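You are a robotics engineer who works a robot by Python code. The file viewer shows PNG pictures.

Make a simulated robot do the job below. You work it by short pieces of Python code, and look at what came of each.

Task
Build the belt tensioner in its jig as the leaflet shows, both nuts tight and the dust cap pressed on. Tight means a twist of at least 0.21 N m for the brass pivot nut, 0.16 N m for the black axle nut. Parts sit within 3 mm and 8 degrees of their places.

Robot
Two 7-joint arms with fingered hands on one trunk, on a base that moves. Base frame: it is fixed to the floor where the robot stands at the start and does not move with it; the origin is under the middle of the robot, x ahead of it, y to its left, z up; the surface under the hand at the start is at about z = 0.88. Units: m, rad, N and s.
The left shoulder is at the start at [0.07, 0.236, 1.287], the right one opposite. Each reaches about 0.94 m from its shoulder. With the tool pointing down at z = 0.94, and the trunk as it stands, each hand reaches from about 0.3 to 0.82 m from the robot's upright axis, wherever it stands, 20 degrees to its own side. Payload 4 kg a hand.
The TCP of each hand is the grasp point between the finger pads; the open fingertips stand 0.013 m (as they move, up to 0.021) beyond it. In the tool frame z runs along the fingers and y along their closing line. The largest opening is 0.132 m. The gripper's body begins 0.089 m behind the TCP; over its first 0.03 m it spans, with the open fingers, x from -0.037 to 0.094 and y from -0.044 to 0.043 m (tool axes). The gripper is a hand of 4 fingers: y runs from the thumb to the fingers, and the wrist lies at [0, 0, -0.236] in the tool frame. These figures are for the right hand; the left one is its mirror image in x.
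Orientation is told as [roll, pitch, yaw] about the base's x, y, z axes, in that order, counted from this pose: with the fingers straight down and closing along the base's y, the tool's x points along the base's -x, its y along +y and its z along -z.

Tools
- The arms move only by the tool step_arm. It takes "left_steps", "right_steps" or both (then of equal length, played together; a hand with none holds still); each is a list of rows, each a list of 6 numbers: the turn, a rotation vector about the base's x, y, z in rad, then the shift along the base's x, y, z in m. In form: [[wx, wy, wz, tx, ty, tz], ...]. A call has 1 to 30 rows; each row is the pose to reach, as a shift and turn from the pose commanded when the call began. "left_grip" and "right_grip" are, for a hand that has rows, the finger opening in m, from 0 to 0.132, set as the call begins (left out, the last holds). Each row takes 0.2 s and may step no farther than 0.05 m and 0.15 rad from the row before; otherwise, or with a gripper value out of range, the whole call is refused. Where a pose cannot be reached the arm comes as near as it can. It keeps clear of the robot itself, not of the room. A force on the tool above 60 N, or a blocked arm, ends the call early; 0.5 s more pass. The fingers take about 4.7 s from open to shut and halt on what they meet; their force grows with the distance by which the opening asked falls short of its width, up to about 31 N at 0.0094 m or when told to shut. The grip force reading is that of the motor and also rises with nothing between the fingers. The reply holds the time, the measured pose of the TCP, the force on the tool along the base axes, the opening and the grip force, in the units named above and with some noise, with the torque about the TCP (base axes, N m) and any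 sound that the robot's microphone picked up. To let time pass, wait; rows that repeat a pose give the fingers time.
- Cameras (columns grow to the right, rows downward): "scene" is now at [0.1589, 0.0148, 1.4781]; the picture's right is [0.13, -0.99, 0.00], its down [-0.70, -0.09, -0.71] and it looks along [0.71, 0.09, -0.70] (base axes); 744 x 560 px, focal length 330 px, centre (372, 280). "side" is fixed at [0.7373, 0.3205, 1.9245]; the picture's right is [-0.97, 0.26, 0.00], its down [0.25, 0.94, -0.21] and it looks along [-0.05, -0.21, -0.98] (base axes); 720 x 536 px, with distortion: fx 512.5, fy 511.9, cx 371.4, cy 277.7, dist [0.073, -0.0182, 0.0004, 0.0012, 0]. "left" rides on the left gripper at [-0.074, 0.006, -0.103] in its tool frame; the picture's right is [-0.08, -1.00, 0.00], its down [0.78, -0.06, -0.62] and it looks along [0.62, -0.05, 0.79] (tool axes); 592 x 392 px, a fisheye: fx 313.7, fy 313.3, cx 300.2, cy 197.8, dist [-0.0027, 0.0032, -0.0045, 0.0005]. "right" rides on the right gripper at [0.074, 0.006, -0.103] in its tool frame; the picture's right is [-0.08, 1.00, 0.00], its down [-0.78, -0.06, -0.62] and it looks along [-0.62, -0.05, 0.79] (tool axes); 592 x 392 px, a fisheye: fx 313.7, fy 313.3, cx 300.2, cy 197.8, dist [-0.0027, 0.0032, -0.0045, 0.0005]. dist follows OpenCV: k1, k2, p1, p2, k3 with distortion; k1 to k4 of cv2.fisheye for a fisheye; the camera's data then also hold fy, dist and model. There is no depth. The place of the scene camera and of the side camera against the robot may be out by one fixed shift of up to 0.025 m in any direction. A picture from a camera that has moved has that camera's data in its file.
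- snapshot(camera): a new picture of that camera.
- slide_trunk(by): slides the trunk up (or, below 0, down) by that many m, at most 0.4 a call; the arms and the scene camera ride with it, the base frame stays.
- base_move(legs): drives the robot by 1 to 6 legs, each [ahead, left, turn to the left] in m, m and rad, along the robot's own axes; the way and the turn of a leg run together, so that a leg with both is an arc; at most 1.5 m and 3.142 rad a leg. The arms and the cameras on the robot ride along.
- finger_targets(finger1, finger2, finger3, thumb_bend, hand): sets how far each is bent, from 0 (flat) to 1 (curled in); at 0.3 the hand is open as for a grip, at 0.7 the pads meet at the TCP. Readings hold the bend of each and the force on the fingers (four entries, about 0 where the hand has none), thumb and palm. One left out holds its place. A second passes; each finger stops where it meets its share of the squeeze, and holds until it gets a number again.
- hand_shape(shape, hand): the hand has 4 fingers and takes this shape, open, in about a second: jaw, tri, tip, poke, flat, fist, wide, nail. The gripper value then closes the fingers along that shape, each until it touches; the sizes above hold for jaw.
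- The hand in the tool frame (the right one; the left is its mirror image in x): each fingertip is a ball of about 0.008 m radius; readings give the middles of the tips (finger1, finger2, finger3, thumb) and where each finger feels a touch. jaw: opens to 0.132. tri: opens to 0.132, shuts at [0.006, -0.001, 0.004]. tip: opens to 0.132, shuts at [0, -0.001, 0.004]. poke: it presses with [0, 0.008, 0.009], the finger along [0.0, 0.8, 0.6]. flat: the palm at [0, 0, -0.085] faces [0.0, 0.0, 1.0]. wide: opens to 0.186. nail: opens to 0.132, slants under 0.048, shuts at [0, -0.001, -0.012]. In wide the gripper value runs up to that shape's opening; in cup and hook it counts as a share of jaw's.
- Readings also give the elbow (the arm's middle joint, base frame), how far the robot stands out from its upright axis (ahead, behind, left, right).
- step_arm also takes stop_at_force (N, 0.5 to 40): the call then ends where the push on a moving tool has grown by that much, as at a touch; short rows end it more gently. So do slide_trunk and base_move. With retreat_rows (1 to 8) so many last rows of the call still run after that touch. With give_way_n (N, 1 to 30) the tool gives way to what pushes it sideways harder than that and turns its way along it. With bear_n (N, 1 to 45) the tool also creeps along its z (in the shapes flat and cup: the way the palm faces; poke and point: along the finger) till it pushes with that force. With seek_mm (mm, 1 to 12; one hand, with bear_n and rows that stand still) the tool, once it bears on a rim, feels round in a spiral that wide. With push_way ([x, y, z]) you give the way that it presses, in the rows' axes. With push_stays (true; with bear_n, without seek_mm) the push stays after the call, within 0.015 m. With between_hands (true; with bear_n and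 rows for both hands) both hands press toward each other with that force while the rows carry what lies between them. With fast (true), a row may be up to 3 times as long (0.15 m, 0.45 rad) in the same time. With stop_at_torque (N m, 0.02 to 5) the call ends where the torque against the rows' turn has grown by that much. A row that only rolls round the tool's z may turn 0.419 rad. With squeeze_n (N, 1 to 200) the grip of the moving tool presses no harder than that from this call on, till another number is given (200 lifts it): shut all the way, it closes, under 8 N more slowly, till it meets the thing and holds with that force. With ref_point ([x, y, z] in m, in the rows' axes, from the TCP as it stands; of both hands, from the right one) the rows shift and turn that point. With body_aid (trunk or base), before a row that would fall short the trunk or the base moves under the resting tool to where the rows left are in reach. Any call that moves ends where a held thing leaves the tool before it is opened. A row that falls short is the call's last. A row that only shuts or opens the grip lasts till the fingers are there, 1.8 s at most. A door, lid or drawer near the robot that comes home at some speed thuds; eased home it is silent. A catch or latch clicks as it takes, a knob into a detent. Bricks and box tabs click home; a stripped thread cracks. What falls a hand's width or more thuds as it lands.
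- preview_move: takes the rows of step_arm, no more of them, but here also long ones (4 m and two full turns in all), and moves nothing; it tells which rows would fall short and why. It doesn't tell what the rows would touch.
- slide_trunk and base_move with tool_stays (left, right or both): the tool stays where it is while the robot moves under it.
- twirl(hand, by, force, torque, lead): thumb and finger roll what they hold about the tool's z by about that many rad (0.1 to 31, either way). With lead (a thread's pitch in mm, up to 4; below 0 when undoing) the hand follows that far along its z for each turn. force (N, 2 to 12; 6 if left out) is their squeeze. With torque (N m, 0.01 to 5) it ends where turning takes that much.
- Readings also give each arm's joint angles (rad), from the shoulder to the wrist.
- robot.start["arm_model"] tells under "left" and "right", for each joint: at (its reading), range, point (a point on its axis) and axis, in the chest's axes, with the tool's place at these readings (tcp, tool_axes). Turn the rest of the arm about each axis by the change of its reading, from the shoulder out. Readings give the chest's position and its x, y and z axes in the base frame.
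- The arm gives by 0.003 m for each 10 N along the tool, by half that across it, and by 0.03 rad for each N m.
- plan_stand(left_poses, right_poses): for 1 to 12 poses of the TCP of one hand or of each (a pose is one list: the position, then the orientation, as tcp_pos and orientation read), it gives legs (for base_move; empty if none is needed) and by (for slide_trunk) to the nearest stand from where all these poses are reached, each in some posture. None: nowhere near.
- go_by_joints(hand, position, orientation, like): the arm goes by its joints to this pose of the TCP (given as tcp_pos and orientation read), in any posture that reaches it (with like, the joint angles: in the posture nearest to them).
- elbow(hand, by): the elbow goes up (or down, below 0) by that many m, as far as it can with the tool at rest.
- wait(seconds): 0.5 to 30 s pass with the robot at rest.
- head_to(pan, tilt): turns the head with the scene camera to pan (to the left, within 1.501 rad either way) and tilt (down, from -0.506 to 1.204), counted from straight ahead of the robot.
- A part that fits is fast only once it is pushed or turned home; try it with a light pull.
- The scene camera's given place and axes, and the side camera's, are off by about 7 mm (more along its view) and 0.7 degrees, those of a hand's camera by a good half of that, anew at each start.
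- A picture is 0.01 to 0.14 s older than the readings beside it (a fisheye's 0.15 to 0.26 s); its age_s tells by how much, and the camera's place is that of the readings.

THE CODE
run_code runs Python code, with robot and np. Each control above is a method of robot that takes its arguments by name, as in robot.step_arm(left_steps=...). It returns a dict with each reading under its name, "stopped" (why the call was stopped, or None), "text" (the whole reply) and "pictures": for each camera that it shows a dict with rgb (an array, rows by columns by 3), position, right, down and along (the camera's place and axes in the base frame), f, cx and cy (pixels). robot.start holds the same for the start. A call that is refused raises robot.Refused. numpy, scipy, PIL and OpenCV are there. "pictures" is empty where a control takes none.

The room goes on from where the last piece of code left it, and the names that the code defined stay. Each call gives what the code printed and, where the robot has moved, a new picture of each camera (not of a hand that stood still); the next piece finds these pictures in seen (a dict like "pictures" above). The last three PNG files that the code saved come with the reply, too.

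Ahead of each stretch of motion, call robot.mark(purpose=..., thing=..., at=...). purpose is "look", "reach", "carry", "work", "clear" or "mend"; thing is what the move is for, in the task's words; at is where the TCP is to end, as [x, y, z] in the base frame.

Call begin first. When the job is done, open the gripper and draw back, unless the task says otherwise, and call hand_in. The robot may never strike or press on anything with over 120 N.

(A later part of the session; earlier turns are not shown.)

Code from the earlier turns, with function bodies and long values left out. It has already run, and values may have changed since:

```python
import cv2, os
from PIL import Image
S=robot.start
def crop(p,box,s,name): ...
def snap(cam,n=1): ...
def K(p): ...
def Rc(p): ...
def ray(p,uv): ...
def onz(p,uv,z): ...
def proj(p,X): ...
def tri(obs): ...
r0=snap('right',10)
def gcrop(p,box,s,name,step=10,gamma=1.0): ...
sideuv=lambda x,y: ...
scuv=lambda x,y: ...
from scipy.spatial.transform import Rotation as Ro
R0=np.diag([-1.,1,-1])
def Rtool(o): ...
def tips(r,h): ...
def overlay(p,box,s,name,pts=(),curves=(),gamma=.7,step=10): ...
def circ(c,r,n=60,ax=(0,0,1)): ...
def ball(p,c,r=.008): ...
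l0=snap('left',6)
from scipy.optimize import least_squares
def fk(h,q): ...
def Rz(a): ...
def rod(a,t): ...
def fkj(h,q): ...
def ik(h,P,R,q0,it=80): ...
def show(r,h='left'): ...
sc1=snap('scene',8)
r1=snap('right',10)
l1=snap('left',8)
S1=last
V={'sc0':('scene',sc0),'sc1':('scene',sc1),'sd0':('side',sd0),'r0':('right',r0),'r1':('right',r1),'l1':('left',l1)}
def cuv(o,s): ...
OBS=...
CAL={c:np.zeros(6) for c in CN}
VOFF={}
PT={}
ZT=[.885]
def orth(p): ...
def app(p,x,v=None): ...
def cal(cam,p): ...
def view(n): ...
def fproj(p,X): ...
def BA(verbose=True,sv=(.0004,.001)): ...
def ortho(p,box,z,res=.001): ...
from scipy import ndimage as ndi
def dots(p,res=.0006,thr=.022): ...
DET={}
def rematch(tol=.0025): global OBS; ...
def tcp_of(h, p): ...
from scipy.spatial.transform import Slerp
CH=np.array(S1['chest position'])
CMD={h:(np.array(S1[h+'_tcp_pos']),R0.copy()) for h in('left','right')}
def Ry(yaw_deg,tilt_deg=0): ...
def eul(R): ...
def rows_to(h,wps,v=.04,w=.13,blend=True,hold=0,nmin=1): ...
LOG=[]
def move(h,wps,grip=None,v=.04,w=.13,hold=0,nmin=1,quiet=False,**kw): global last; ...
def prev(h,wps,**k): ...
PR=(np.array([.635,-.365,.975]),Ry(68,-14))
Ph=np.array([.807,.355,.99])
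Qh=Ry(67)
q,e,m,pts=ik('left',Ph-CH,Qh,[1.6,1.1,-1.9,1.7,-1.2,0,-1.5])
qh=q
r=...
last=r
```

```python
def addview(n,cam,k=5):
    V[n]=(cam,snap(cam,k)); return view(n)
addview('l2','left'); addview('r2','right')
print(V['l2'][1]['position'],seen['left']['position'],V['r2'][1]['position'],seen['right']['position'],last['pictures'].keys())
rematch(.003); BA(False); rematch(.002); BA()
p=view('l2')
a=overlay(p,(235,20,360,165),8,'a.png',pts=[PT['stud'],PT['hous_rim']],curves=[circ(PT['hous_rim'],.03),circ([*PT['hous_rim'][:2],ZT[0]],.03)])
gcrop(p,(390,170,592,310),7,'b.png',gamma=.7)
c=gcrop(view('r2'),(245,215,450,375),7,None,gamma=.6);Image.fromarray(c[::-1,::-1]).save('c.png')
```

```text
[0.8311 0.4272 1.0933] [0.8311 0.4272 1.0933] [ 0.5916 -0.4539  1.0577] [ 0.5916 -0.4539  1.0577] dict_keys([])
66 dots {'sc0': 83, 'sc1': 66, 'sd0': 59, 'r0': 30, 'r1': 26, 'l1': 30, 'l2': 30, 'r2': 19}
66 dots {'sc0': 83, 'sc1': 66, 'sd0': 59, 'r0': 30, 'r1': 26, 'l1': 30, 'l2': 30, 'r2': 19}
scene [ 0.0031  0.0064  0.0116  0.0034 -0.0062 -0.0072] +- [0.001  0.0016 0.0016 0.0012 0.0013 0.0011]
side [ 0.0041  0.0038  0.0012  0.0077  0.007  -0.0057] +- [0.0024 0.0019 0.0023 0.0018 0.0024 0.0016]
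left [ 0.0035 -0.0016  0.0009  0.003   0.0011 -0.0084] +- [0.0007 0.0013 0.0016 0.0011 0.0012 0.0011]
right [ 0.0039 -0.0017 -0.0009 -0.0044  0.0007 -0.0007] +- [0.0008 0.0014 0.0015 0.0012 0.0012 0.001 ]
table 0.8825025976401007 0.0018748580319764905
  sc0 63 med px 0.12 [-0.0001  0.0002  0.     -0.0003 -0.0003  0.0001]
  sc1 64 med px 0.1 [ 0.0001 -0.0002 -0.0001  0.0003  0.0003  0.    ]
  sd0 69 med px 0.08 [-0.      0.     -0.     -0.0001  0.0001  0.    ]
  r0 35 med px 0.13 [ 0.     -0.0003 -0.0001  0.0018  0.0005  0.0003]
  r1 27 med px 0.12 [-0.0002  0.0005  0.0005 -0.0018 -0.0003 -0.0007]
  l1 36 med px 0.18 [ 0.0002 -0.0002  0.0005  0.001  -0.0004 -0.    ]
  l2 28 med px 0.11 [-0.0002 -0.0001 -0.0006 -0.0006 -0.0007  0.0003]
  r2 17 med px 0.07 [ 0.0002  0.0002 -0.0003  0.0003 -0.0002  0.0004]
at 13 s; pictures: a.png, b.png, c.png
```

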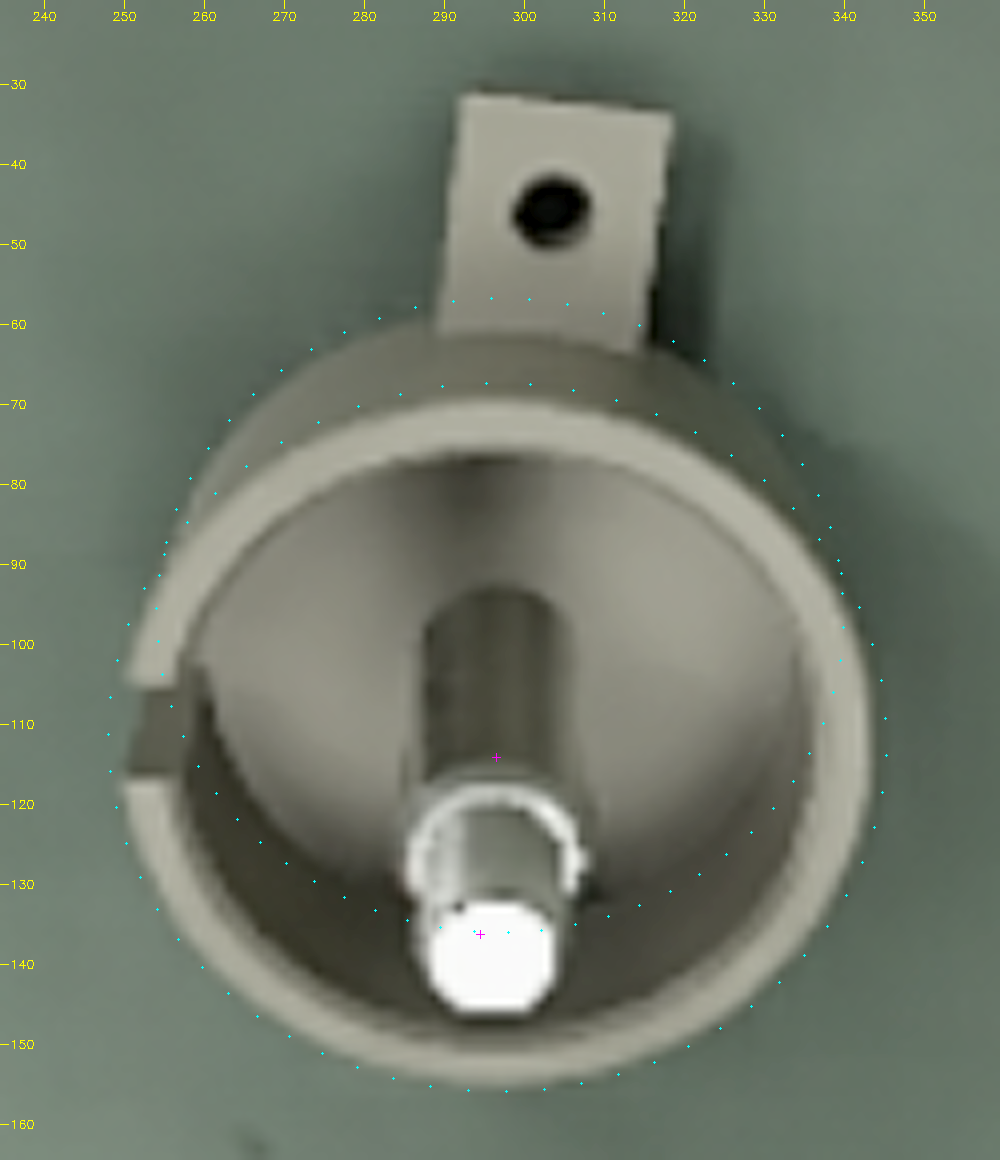

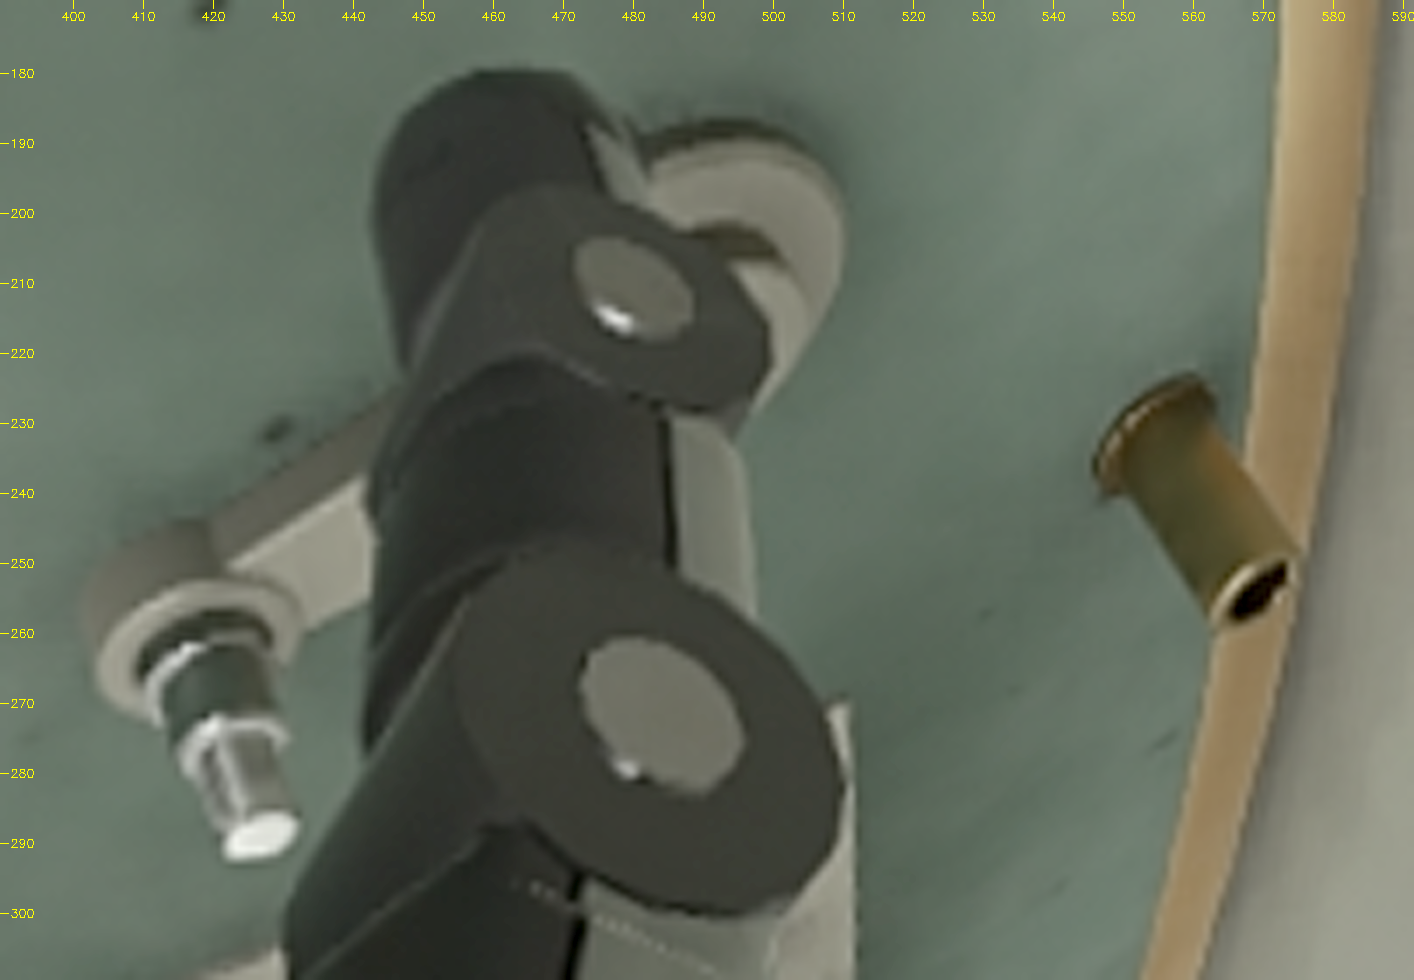

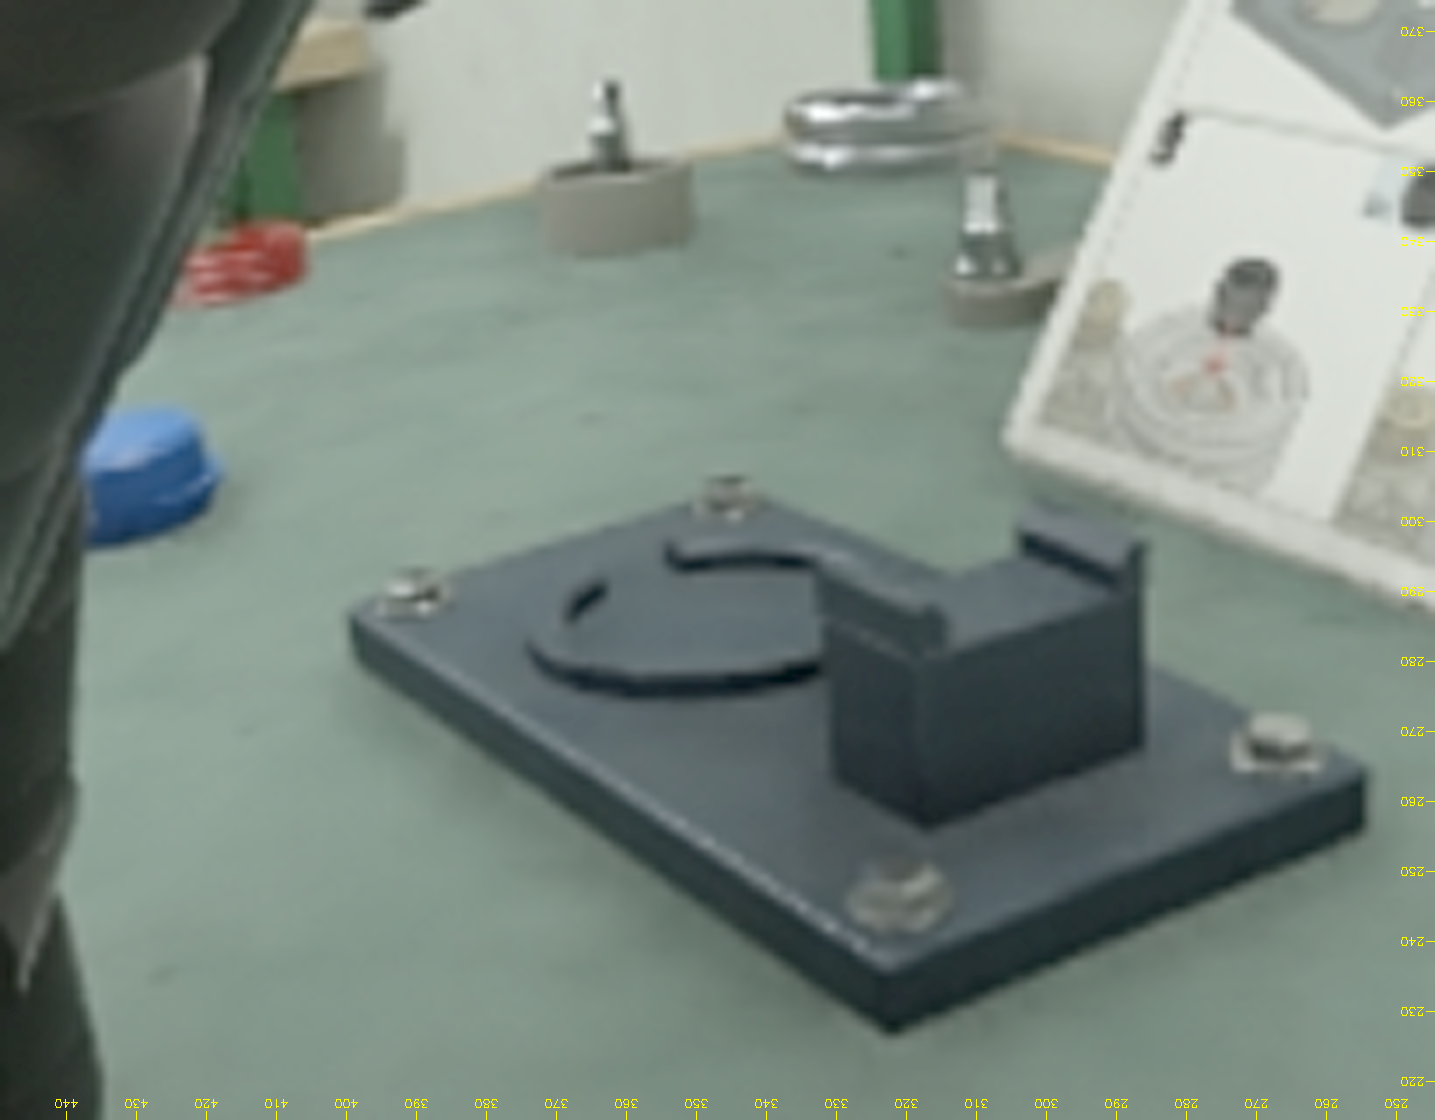

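```python
def edges(p,c,r,ax=(0,0,1),win=3,n=72,sign=0,arc=None,thr=4,chan=None):
    C=circ(c,r,n,ax);u=fproj(p,C);t=np.roll(u,-1,0)-np.roll(u,1,0);nr=np.c_[t[:,1],-t[:,0]];nr/=np.linalg.norm(nr,axis=1,keepdims=True)
    nr*=np.sign(((u-u.mean(0))*nr).sum(1))[:,None]
    im=cv2.GaussianBlur(p['rgb'].astype(np.float32),(0,0),.6);s=np.arange(-win-.5,win+.51,.25);out=[]
    if chan is not None: im=np.repeat((im@np.array(chan,np.float32))[...,None],3,2)
    cd=p['position']-np.array(c);a0=np.arctan2(cd[1],cd[0])
    for i in range(n):
        if arc is not None:
            a=np.degrees((np.arctan2(C[i,1]-c[1],C[i,0]-c[0])-a0+np.pi)%(2*np.pi)-np.pi)
            if not any(lo<=a<=hi for lo,hi in arc): continue
        q=(u[i]+np.outer(s,nr[i])).astype(np.float32)
        v=np.stack([ndi.map_coordinates(im[...,k],[q[:,1],q[:,0]],order=1) for k in range(3)],1)
        d=v[4:]-v[:-4]; g=np.linalg.norm(d,axis=1)/1.73 if sign==0 else sign*d.mean(1)
        j=g.argmax()
        if 0<j<len(g)-1 and g[j]>thr:
            lo,hi=max(0,j-4),min(len(g),j+5);w=np.clip(g[lo:hi]-.6*g[j],0,None)
            out.append(u[i]+nr[i]*(s[2:-2][lo:hi]@w/w.sum()))
    return np.array(out).reshape(-1,2)
def fitc(ps,c,r,fixz=True,fixr=False,its=2,verbose=True,**k):
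    if isinstance(ps,dict): ps=[ps]
    x=np.r_[c,r].astype(float);fr=[0,1]+([] if fixz else [2])+([] if fixr else [3])
    for it in range(its):
        E=[(p,edges(p,x[:3],x[3],**k)) for p in ps];E=[(p,ray(p,e)) for p,e in E if len(e)>2]
        def res(y):
            z=x.copy();z[fr]=y;o=[]
            for p,d in E:
                X=p['position']+d*((z[2]-p['position'][2])/d[:,2])[:,None]
                o.append((np.linalg.norm(X[:,:2]-z[:2],axis=1)-z[3])*p['f']/np.linalg.norm(z[:3]-p['position']))
            return np.concatenate(o)
        s=least_squares(res,x[fr],loss='cauchy',f_scale=.4,x_scale=.001);x[fr]=s.x
    if verbose: print('circle',x,'n',len(s.fun),'med px',np.median(abs(s.fun)).round(2))
    return x
p=view('l2');far=[view(v) for v in('sc0','sc1','sd0','r1')]
ho=fitc([p]+far,PT['hous_rim'],.0288,fixz=False,sign=-1,win=2)
hi=fitc([p]+far,ho[:3],.0247,fixz=False,sign=1,win=2)
ho=fitc(p,[*ho[:2],(ho[2]+hi[2])/2],.0288,sign=-1); hi=fitc(p,ho[:3],.0247,sign=1)
f=cuv((235,20),8)
ang=lambda d:np.degrees(np.arctan2(d[1],d[0]))
L=onz(p,[f(461,94),f(674,116),f(552,210),f(439,330),f(644,350)],ZT[0]+.007);print(L,ang(L[2]-ho[:3]),ang(L[:2].mean(0)-ho[:3]),np.linalg.norm(L[0]-L[1]),np.linalg.norm((L-ho[:3])[:,:2],axis=1))
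L=onz(p,[f(150,688),f(150,780)],ho[2]);print('slot',ang(L.mean(0)-ho[:3]),np.linalg.norm(L[0]-L[1]))
def zat(p,uv,xy):
    d=ray(p,uv)[0];o=p['position'];t=((np.array(xy[:2])-o[:2])@d[:2])/(d[:2]@d[:2]);return o+t*d
print('stud top',zat(p,f(492,957),ho),'shoulder',zat(p,f(495,868),ho),'floor',zat(p,f(497,650),ho))
js=[view(v) for v in('sc1','sd0','r0','l1','r2','l2')]
Bj=(.63,.79,-.22,.02)
Image.fromarray((255*(np.r_[np.concatenate([ortho(q,Bj,.8965,.0004) for q in js[:3]],1),np.concatenate([ortho(q,Bj,.8965,.0004) for q in js[3:]],1)]/255)**.6).astype(np.uint8)).save('a.png')
print({k:PT[k] for k in PT if k[0]=='s'})
```

```text
circle [0.8074 0.3552 0.9115 0.029 ] n 341 med px 0.19
circle [0.8076 0.3558 0.9115 0.0247] n 328 med px 0.29
circle [0.8074 0.3552 0.9115 0.0289] n 69 med px 0.09
circle [0.8074 0.3551 0.9115 0.0257] n 70 med px 0.34
[[0.8209 0.4022 0.8895]
 [0.836  0.3952 0.8895]
 [0.8244 0.3908 0.8895]
 [0.8127 0.3843 0.8895]
 [0.8276 0.3773 0.8895]] 64.41217806755013 64.17304076534836 0.016600722016568394 [0.0489 0.0491 0.0395 0.0296 0.03  ]
slot 155.05892533648066 0.007774110973063839
stud top [0.8074 0.3552 0.9445] shoulder [0.8075 0.3551 0.9308] floor [0.8073 0.3552 0.8868]
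{'sBL': array([ 0.728 , -0.009 ,  0.8974]), 'sBR': array([ 0.7654, -0.1757,  0.8975]), 'sFL': array([ 0.655 , -0.026 ,  0.8952]), 'sFR': array([ 0.6908, -0.1919,  0.8978]), 'stud': array([0.8065, 0.3549, 0.9401])}
at 13 s; pictures: a.png
```

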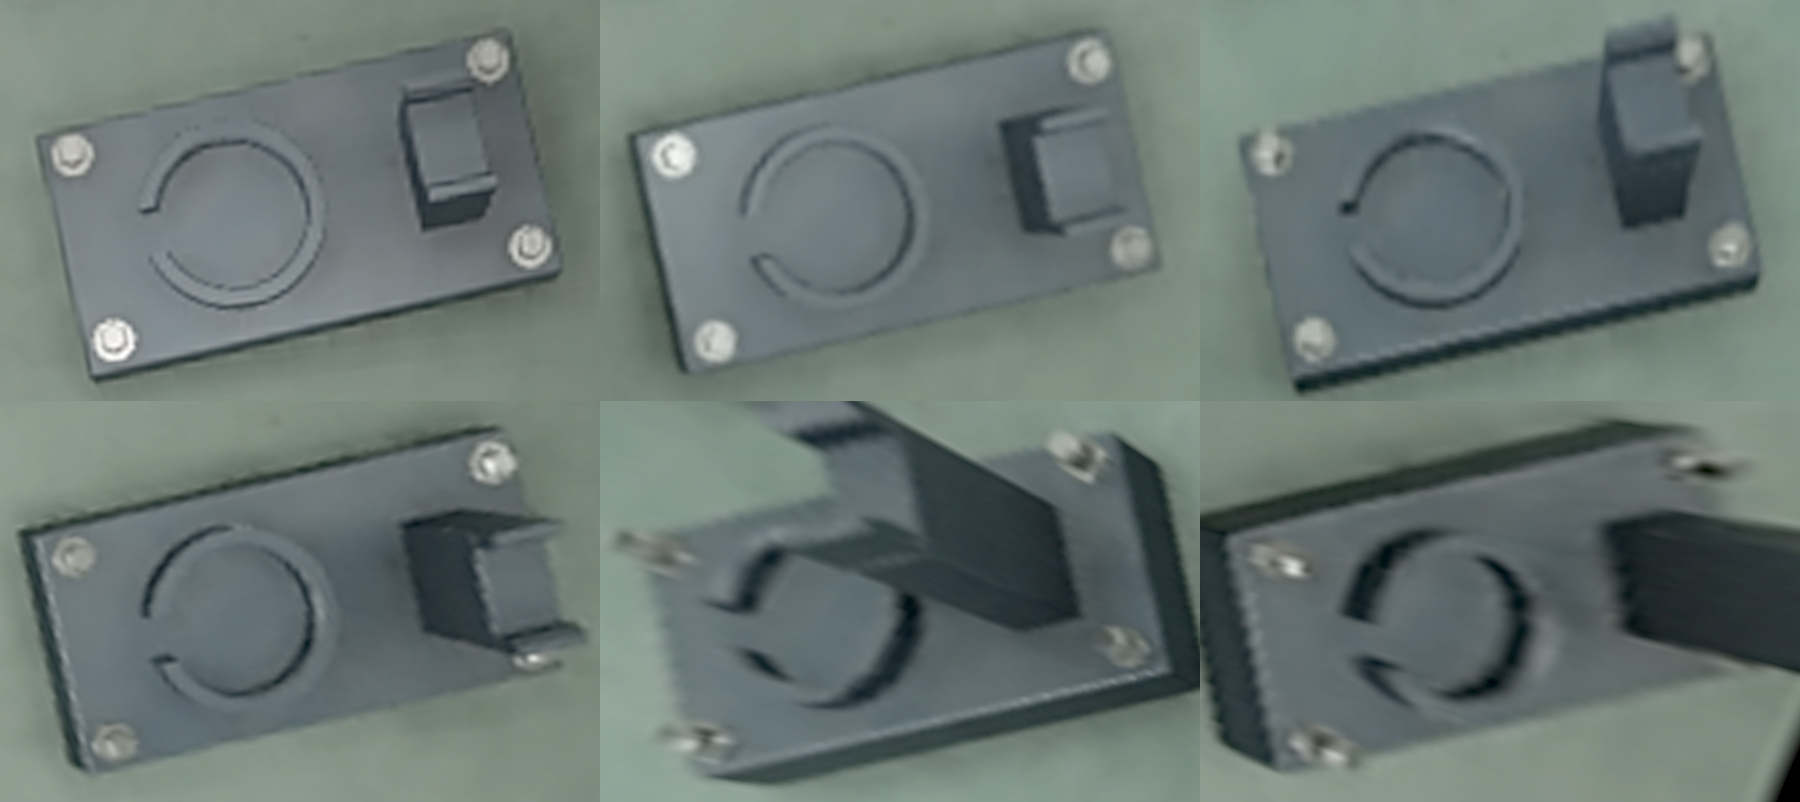

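```python
robot.mark(purpose='reach',thing='spring housing of the tensioner',at=[.807,.3553,.911])
r=move('left',[([.8068,.3553,.955],Ry(83)),([.8068,.3553,.911],None)],grip=.078,v=.012,w=.08)
p=addview('l3','left')
overlay(p,(100,40,500,330),4,'a.png',curves=[ball(p,t) for t in tips(r,'left')]+[circ(ho[:3],ho[3],120)],step=20);
```

```text
t 14.8 stopped: None
   tcp_pos [0.8072, 0.3555, 0.9104]
   orientation [0.003, 0.001, 1.449]
   contact_force [0.0, 0.4, 0.3]
   wrist_torque [-0.02, -0.02, 0.03]
   finger_gap 0.0782
   gripper_force 0.1
   finger forces [0.1, 0.0, 0.0, 0.1, 0.0, 0.0]
   fingertips [[-0.023, 0.0471, 0.0048], [0.0001, 0.0465, 0.0049], [0.0224, 0.047, 0.0058], [0.0002, -0.0495, 0.0042]]
   joint angles [1.436, 1.087, -1.908, 1.492, -1.112, -0.026, -1.286]
  * left joints allow a turn about the tool's z of [1.92, -4.363]
   cmd [0.8068 0.3553 0.911 ] [0.     0.     1.4486]
at 15 s; pictures: scene, left, side, a.png
```

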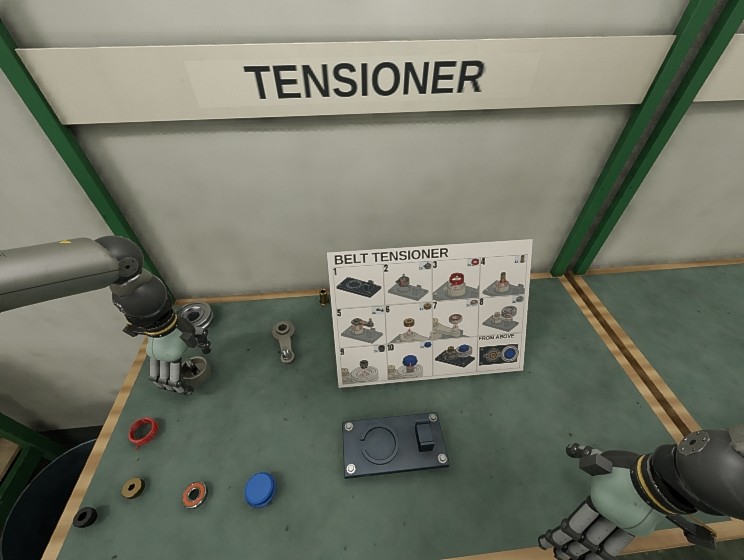

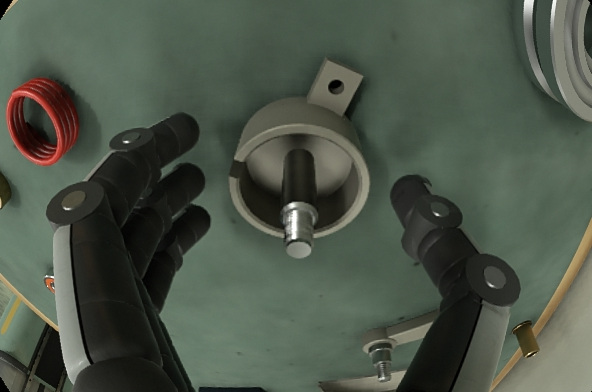

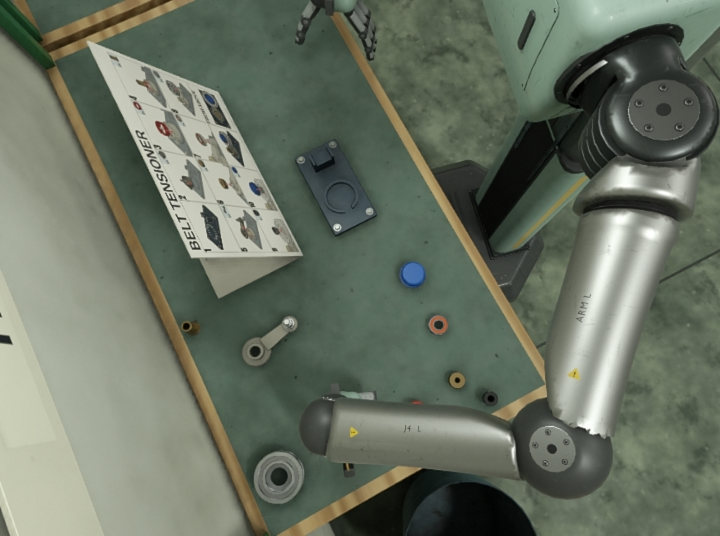

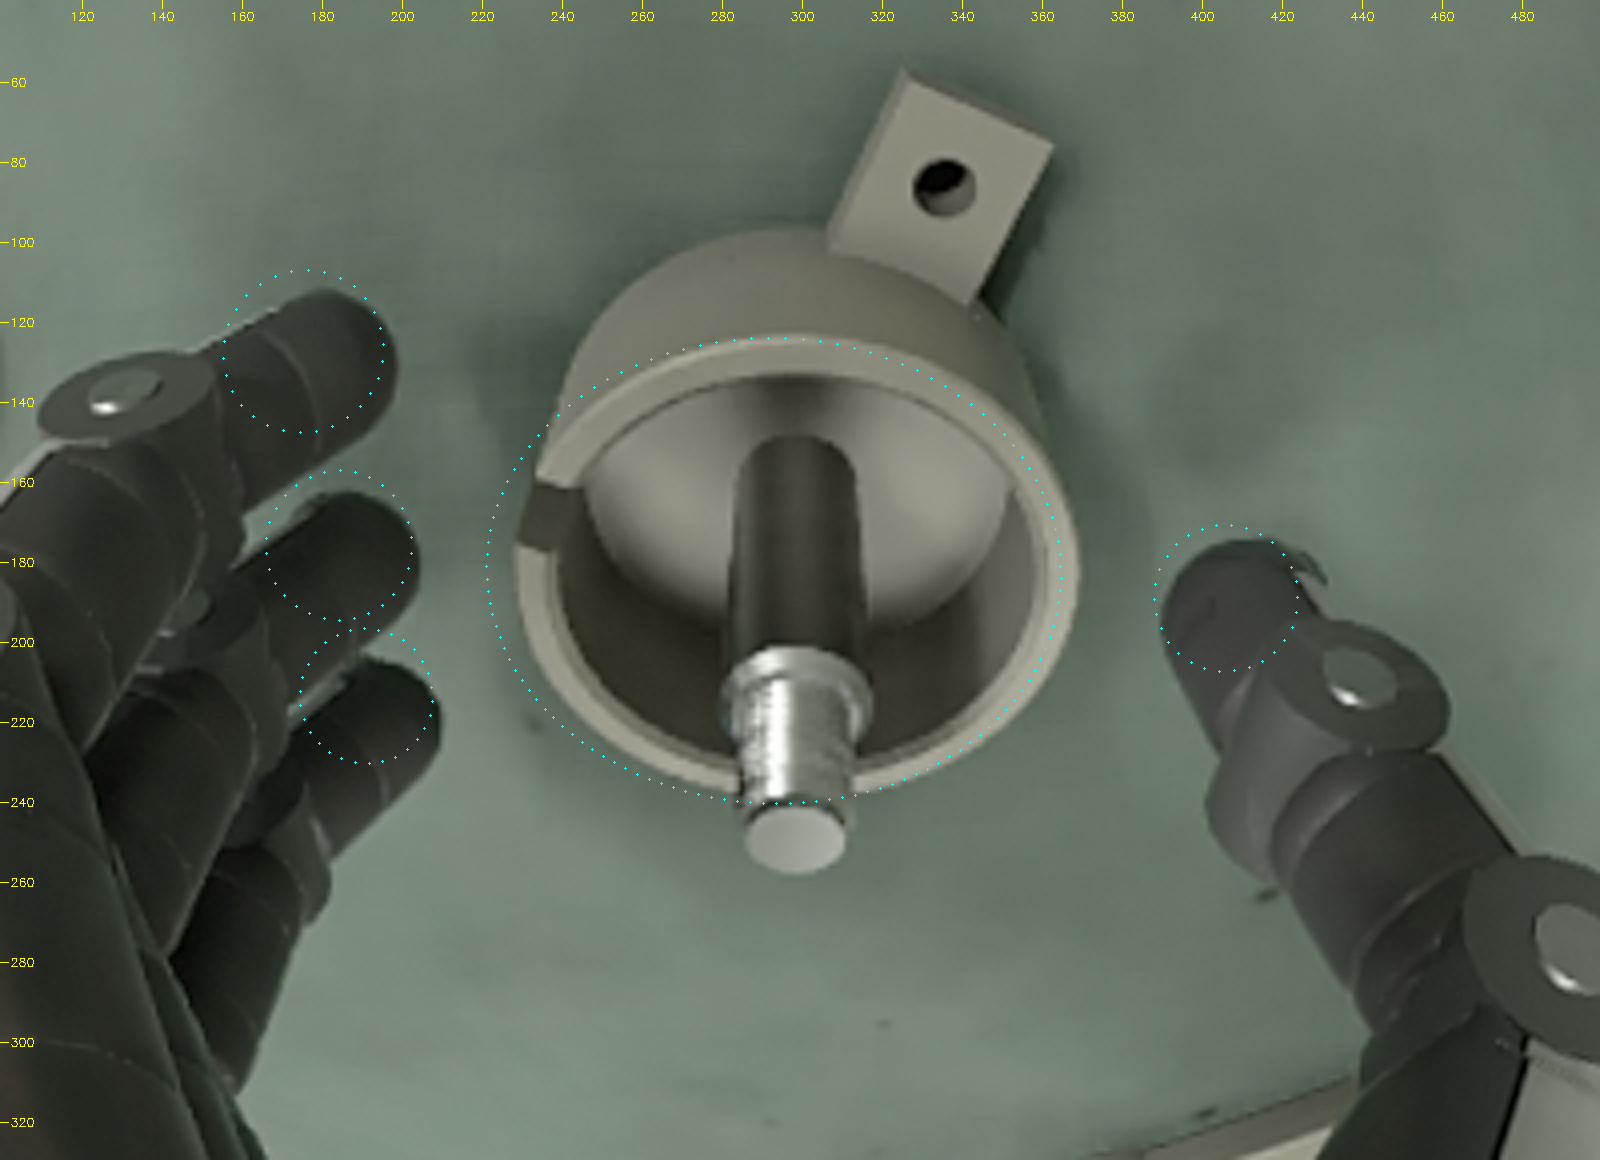

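```python
CM={'l2':(Ph,Qh),'l3':CMD['left'],'r2':CMD['right']}
for n in CM:
    P,R=CM[n];p=V[n][1];print(n,R.T@(p['position']-P),(orth(p)@R).ravel())
p=V['l3'][1];R=Rtool(r['left_orientation']);print(R.T@(p['position']-r['left_tcp_pos']))
print(seen['left']['position'],p['position'],r['pictures'].get('left',{}).get('position'))
print(seen['scene']['position'],sc1['position'],seen['scene']['along'],sc1['along'])
for x in LOG: print(x['robot x, y, heading'],x['chest position'],x['right_tcp_pos'],x['right_orientation'])
rematch(.004); BA(False,sv=(.001,.002)); rematch(.002); BA(sv=(.001,.002))
p=view('l3');fitc(p,ho[:3],ho[3],sign=-1,win=6);fitc(view('l2'),ho[:3],ho[3],sign=-1,win=4);
```

```text
l2 [-0.0759  0.006  -0.1033] [-0.0746 -0.9972  0.0019  0.7848 -0.0599 -0.6169  0.6152 -0.0445  0.7871]
l3 [-0.0743  0.005  -0.1024] [-0.0771 -0.997   0.0047  0.7835 -0.0635 -0.6181  0.6166 -0.044   0.7861]
r2 [ 0.0757  0.0069 -0.1041] [-0.0767  0.997   0.0031 -0.7872 -0.0586 -0.6139 -0.6119 -0.0496  0.7894]
[-0.074   0.0057 -0.1031]
[0.8109 0.4297 1.0134] [0.8109 0.4297 1.0134] None
[ 0.469  -0.0849  1.5784] [ 0.4705 -0.0842  1.578 ] [ 0.7066  0.0928 -0.7015] [ 0.706   0.0924 -0.7021]
[0.3124, -0.0996, -0.0] [0.3139, -0.0983, 1.3855] [0.6342, -0.3672, 0.9757] [-0.002, -0.239, 1.188]
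[0.3124, -0.0996, -0.0] [0.3144, -0.0989, 1.3877] [0.6342, -0.3673, 0.9757] [-0.001, -0.242, 1.187]
70 dots {'sc0': 83, 'sc1': 66, 'sd0': 59, 'r0': 30, 'r1': 26, 'l1': 30, 'l2': 30, 'r2': 19, 'l3': 18}
69 dots {'sc0': 83, 'sc1': 66, 'sd0': 59, 'r0': 30, 'r1': 26, 'l1': 30, 'l2': 30, 'r2': 19, 'l3': 18}
scene [ 0.0039  0.0053  0.0105  0.0034 -0.005  -0.0062] +- [0.0015 0.0019 0.0021 0.0018 0.002  0.0019]
side [ 0.0034  0.0041 -0.0011  0.0072  0.0065 -0.0041] +- [0.0028 0.0022 0.0028 0.0025 0.003  0.0026]
left [ 0.0028 -0.0016 -0.0009  0.0034  0.001  -0.0072] +- [0.001  0.0015 0.0017 0.0015 0.0017 0.0018]
right [ 0.003  -0.0011 -0.0016 -0.0036 -0.0001  0.0003] +- [0.0012 0.0016 0.0018 0.0016 0.0018 0.0017]
table 0.8829575478856316 0.0020437029516490214
  sc0 63 med px 0.12 [-0.0004  0.0003  0.     -0.0001 -0.0005  0.0003]
  sc1 65 med px 0.1 [ 0.0004 -0.0003 -0.0001  0.0001  0.0003  0.    ]
  sd0 70 med px 0.07 [-0.      0.      0.     -0.0002  0.0004  0.0001]
  r0 35 med px 0.13 [-0.0001 -0.0002 -0.0002  0.0017  0.0005  0.0002]
  r1 27 med px 0.1 [ 0.      0.001   0.0008 -0.0017  0.0001 -0.0008]
  l1 36 med px 0.13 [ 0.0002 -0.0007  0.0005  0.0012 -0.001  -0.0001]
  l2 30 med px 0.12 [ 0.0004 -0.0007 -0.0015 -0.0005 -0.0005  0.0003]
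  r2 17 med px 0.08 [ 0.0005 -0.0001 -0.0006  0.0011 -0.0005  0.0006]
  l3 14 med px 0.09 [-0.0009  0.0007  0.001  -0.0002  0.0001  0.0008]
circle [0.808  0.3556 0.9115 0.0292] n 69 med px 0.22
circle [0.8076 0.3556 0.9115 0.029 ] n 69 med px 0.09
at 15 s; pictures: none, as the robot has not moved
```

```python
def loc(cam,k=4,name=None,sv=(.0012,.003),p=None):
    raw=snap(cam,k) if p is None else p; p=cal(cam,raw)
    D=dots(p); M=np.array([PT[k] for k in PT if k.startswith('dot')]); v=np.zeros(6); n=0;err=0
    if D:
        U=np.array([u for X,u in D])
        for tol in (.005,.0025,.002):
            q=app(raw,CAL[cam],v);X=onz(q,U,ZT[0]).reshape(-1,3);d=np.linalg.norm(X[:,None]-M,axis=2);ok=d.min(1)<tol;n=ok.sum()
            if n==0: break
            Xm=M[d.argmin(1)[ok]];sg=np.maximum(.3,.0003*313/np.linalg.norm(Xm-q['position'],axis=1))[:,None]
            def res(v):
                e=((fproj(app(raw,CAL[cam],v),Xm)-U[ok])/sg).ravel()
                return np.r_[np.sign(e)*np.sqrt(2*np.log1p(e*e/2)),v[:3]/sv[0],v[3:]/sv[1]]
            s=least_squares(res,v,x_scale=.001);v=s.x;err=np.median(abs(s.fun[:-6]))
    print(cam,'dots',n,'of',len(D),'off',v,'err',round(err,2))
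    if name: V[name]=(cam,raw);VOFF[name]=v;DET[name]=[u for X,u in D]
    q=app(raw,CAL[cam],v);q['raw']=raw;return q
RCN=orth({'right':[-.0776,-.997,0],'down':[.785,-.061,-.6165],'along':[.6146,-.0478,.7874]})
def tool(p):
    # true left tool pose from a located left picture
    x=CAL['left'];Rn=Ro.from_rotvec(x[3:]).as_matrix().T@Rc(p);Rt=Rn.T@RCN
    return p['position']-x[:3]@Rn-Rt@np.array([-.074,.006,-.103]),Rt
def rel(d,h='left'): return CMD[h][0]+np.array(d,float)
r=move('left',[(rel([0,0,-.004]),None)],grip=0.0,squeeze_n=16,hold=8)
p=loc('left');print(tool(p)[0],eul(tool(p)[1]));x=fitc(p,ho[:3],ho[3],sign=-1,win=6)
```

```text
t 17.1 stopped: None
   tcp_pos [0.8076, 0.3545, 0.9064]
   orientation [0.002, 0.003, 1.449]
   contact_force [0.0, -0.2, 0.9]
   wrist_torque [0.0, 0.0, 0.01]
   finger_gap 0.047
   gripper_force 15.7
   finger forces [3.6, 2.4, 2.9, 0.1, 9.1, 0.1]
   fingertips [[-0.0237, 0.0265, 0.0043], [-0.0005, 0.0337, 0.0053], [0.0228, 0.024, 0.0056], [-0.0003, -0.0365, 0.0037]]
   joint angles [1.428, 1.084, -1.909, 1.485, -1.103, -0.028, -1.286]
  * left_mean force [-0.21, 0.02, 0.18]
  * left_touch [[-0.0182, 0.0206, 0.005], [-0.0007, 0.027, 0.0047], [0.0188, 0.0201, 0.0051], [0.0012, -0.0303, 0.004]]
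  * left joints allow a turn about the tool's z of [1.92, -4.363]
   cmd [0.8068 0.3553 0.907 ] [0.     0.     1.4486]
left dots 13 of 16 off [-0.     -0.0003 -0.0005 -0.0003 -0.0008 -0.0006] err 0.29
[0.8063 0.3555 0.906 ] [ 0.0027 -0.      1.4486]
circle [0.8097 0.3551 0.9115 0.0294] n 71 med px 0.17
at 17 s; pictures: scene, left, side
```

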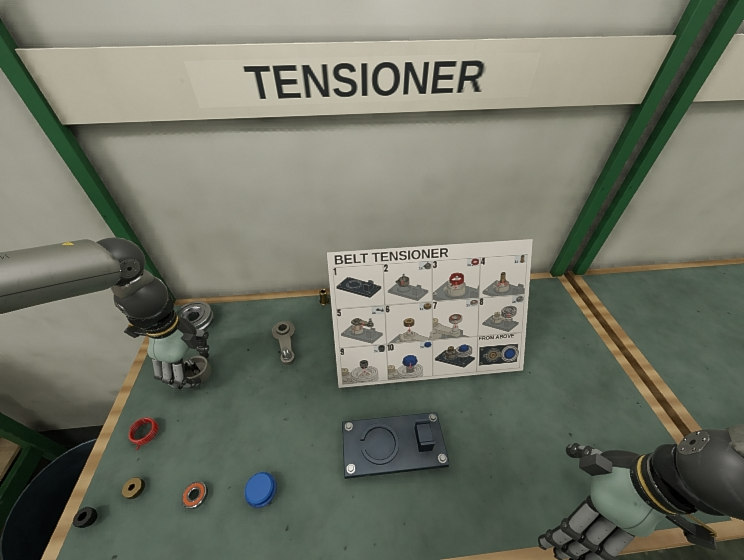

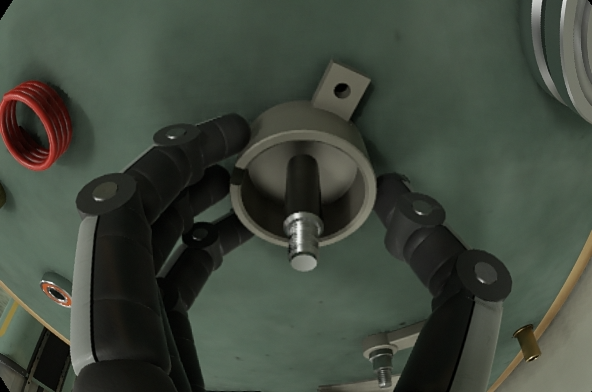

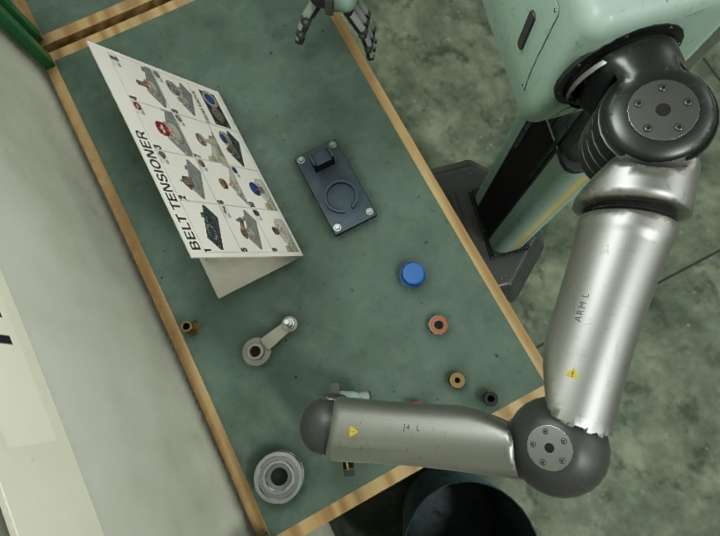

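```python
pg=p; Pg,Rg=tool(pg); hoG=x
robot.mark(purpose='carry',thing='spring housing of the tensioner',at=[.7015,-.0746,.917])
r=move('left',[(rel([0,0,.03]),None),([.785,.31,.96],Ry(87)),([.708,-.04,.96],Ry(118)),([.7015,-.0746,.94],Ry(121.7))],v=.035)
p=loc('left',name='l4');pr=loc('right');P,R=tool(p);print(P,eul(R))
RING=np.array([.7044,-.0728,.8965])
mv=lambda X:(np.array(X)-Pg)@Rg@R.T+P
overlay(p,(200,20,420,290),5,'a.png',curves=[circ(RING,.030,120),circ(RING,.036,120),mv(circ(hoG[:3],.029,120))]);
```

```text
t 18.6 stopped: stopped in row 6 (left hand): the held thing left the tool; the commanded pose is now the measured one
   tcp_pos [0.763, 0.214, 0.96]
   orientation [0.003, -0.009, 1.67]
   contact_force [-0.4, -0.2, 0.9]
   wrist_torque [0.05, -0.02, -0.02]
   finger_gap 0.0237
   gripper_force 0.0
   finger forces [0.0, 0.1, 0.0, 0.0, 0.0, 0.1]
   fingertips [[-0.0234, 0.0147, 0.0048], [0.0001, 0.0217, 0.0056], [0.023, 0.0143, 0.0046], [-0.0003, -0.0218, 0.0014]]
   joint angles [1.497, 1.014, -1.843, 1.922, -1.272, -0.154, -0.583]
  * left joints allow a turn about the tool's z of [2.443, -3.491]
   cmd [0.763 0.214 0.96 ] [0.     0.     2.1241]
left dots 11 of 13 off [ 0.0004 -0.0024 -0.0008 -0.0017  0.0006  0.0013] err 0.19
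right dots 18 of 23 off [0.0001 0.0005 0.0001 0.0003 0.0018 0.0006] err 0.24
[0.7629 0.2144 0.9587] [ 0.0027 -0.0073  1.6685]
at 19 s; pictures: scene, left, side, a.png
```

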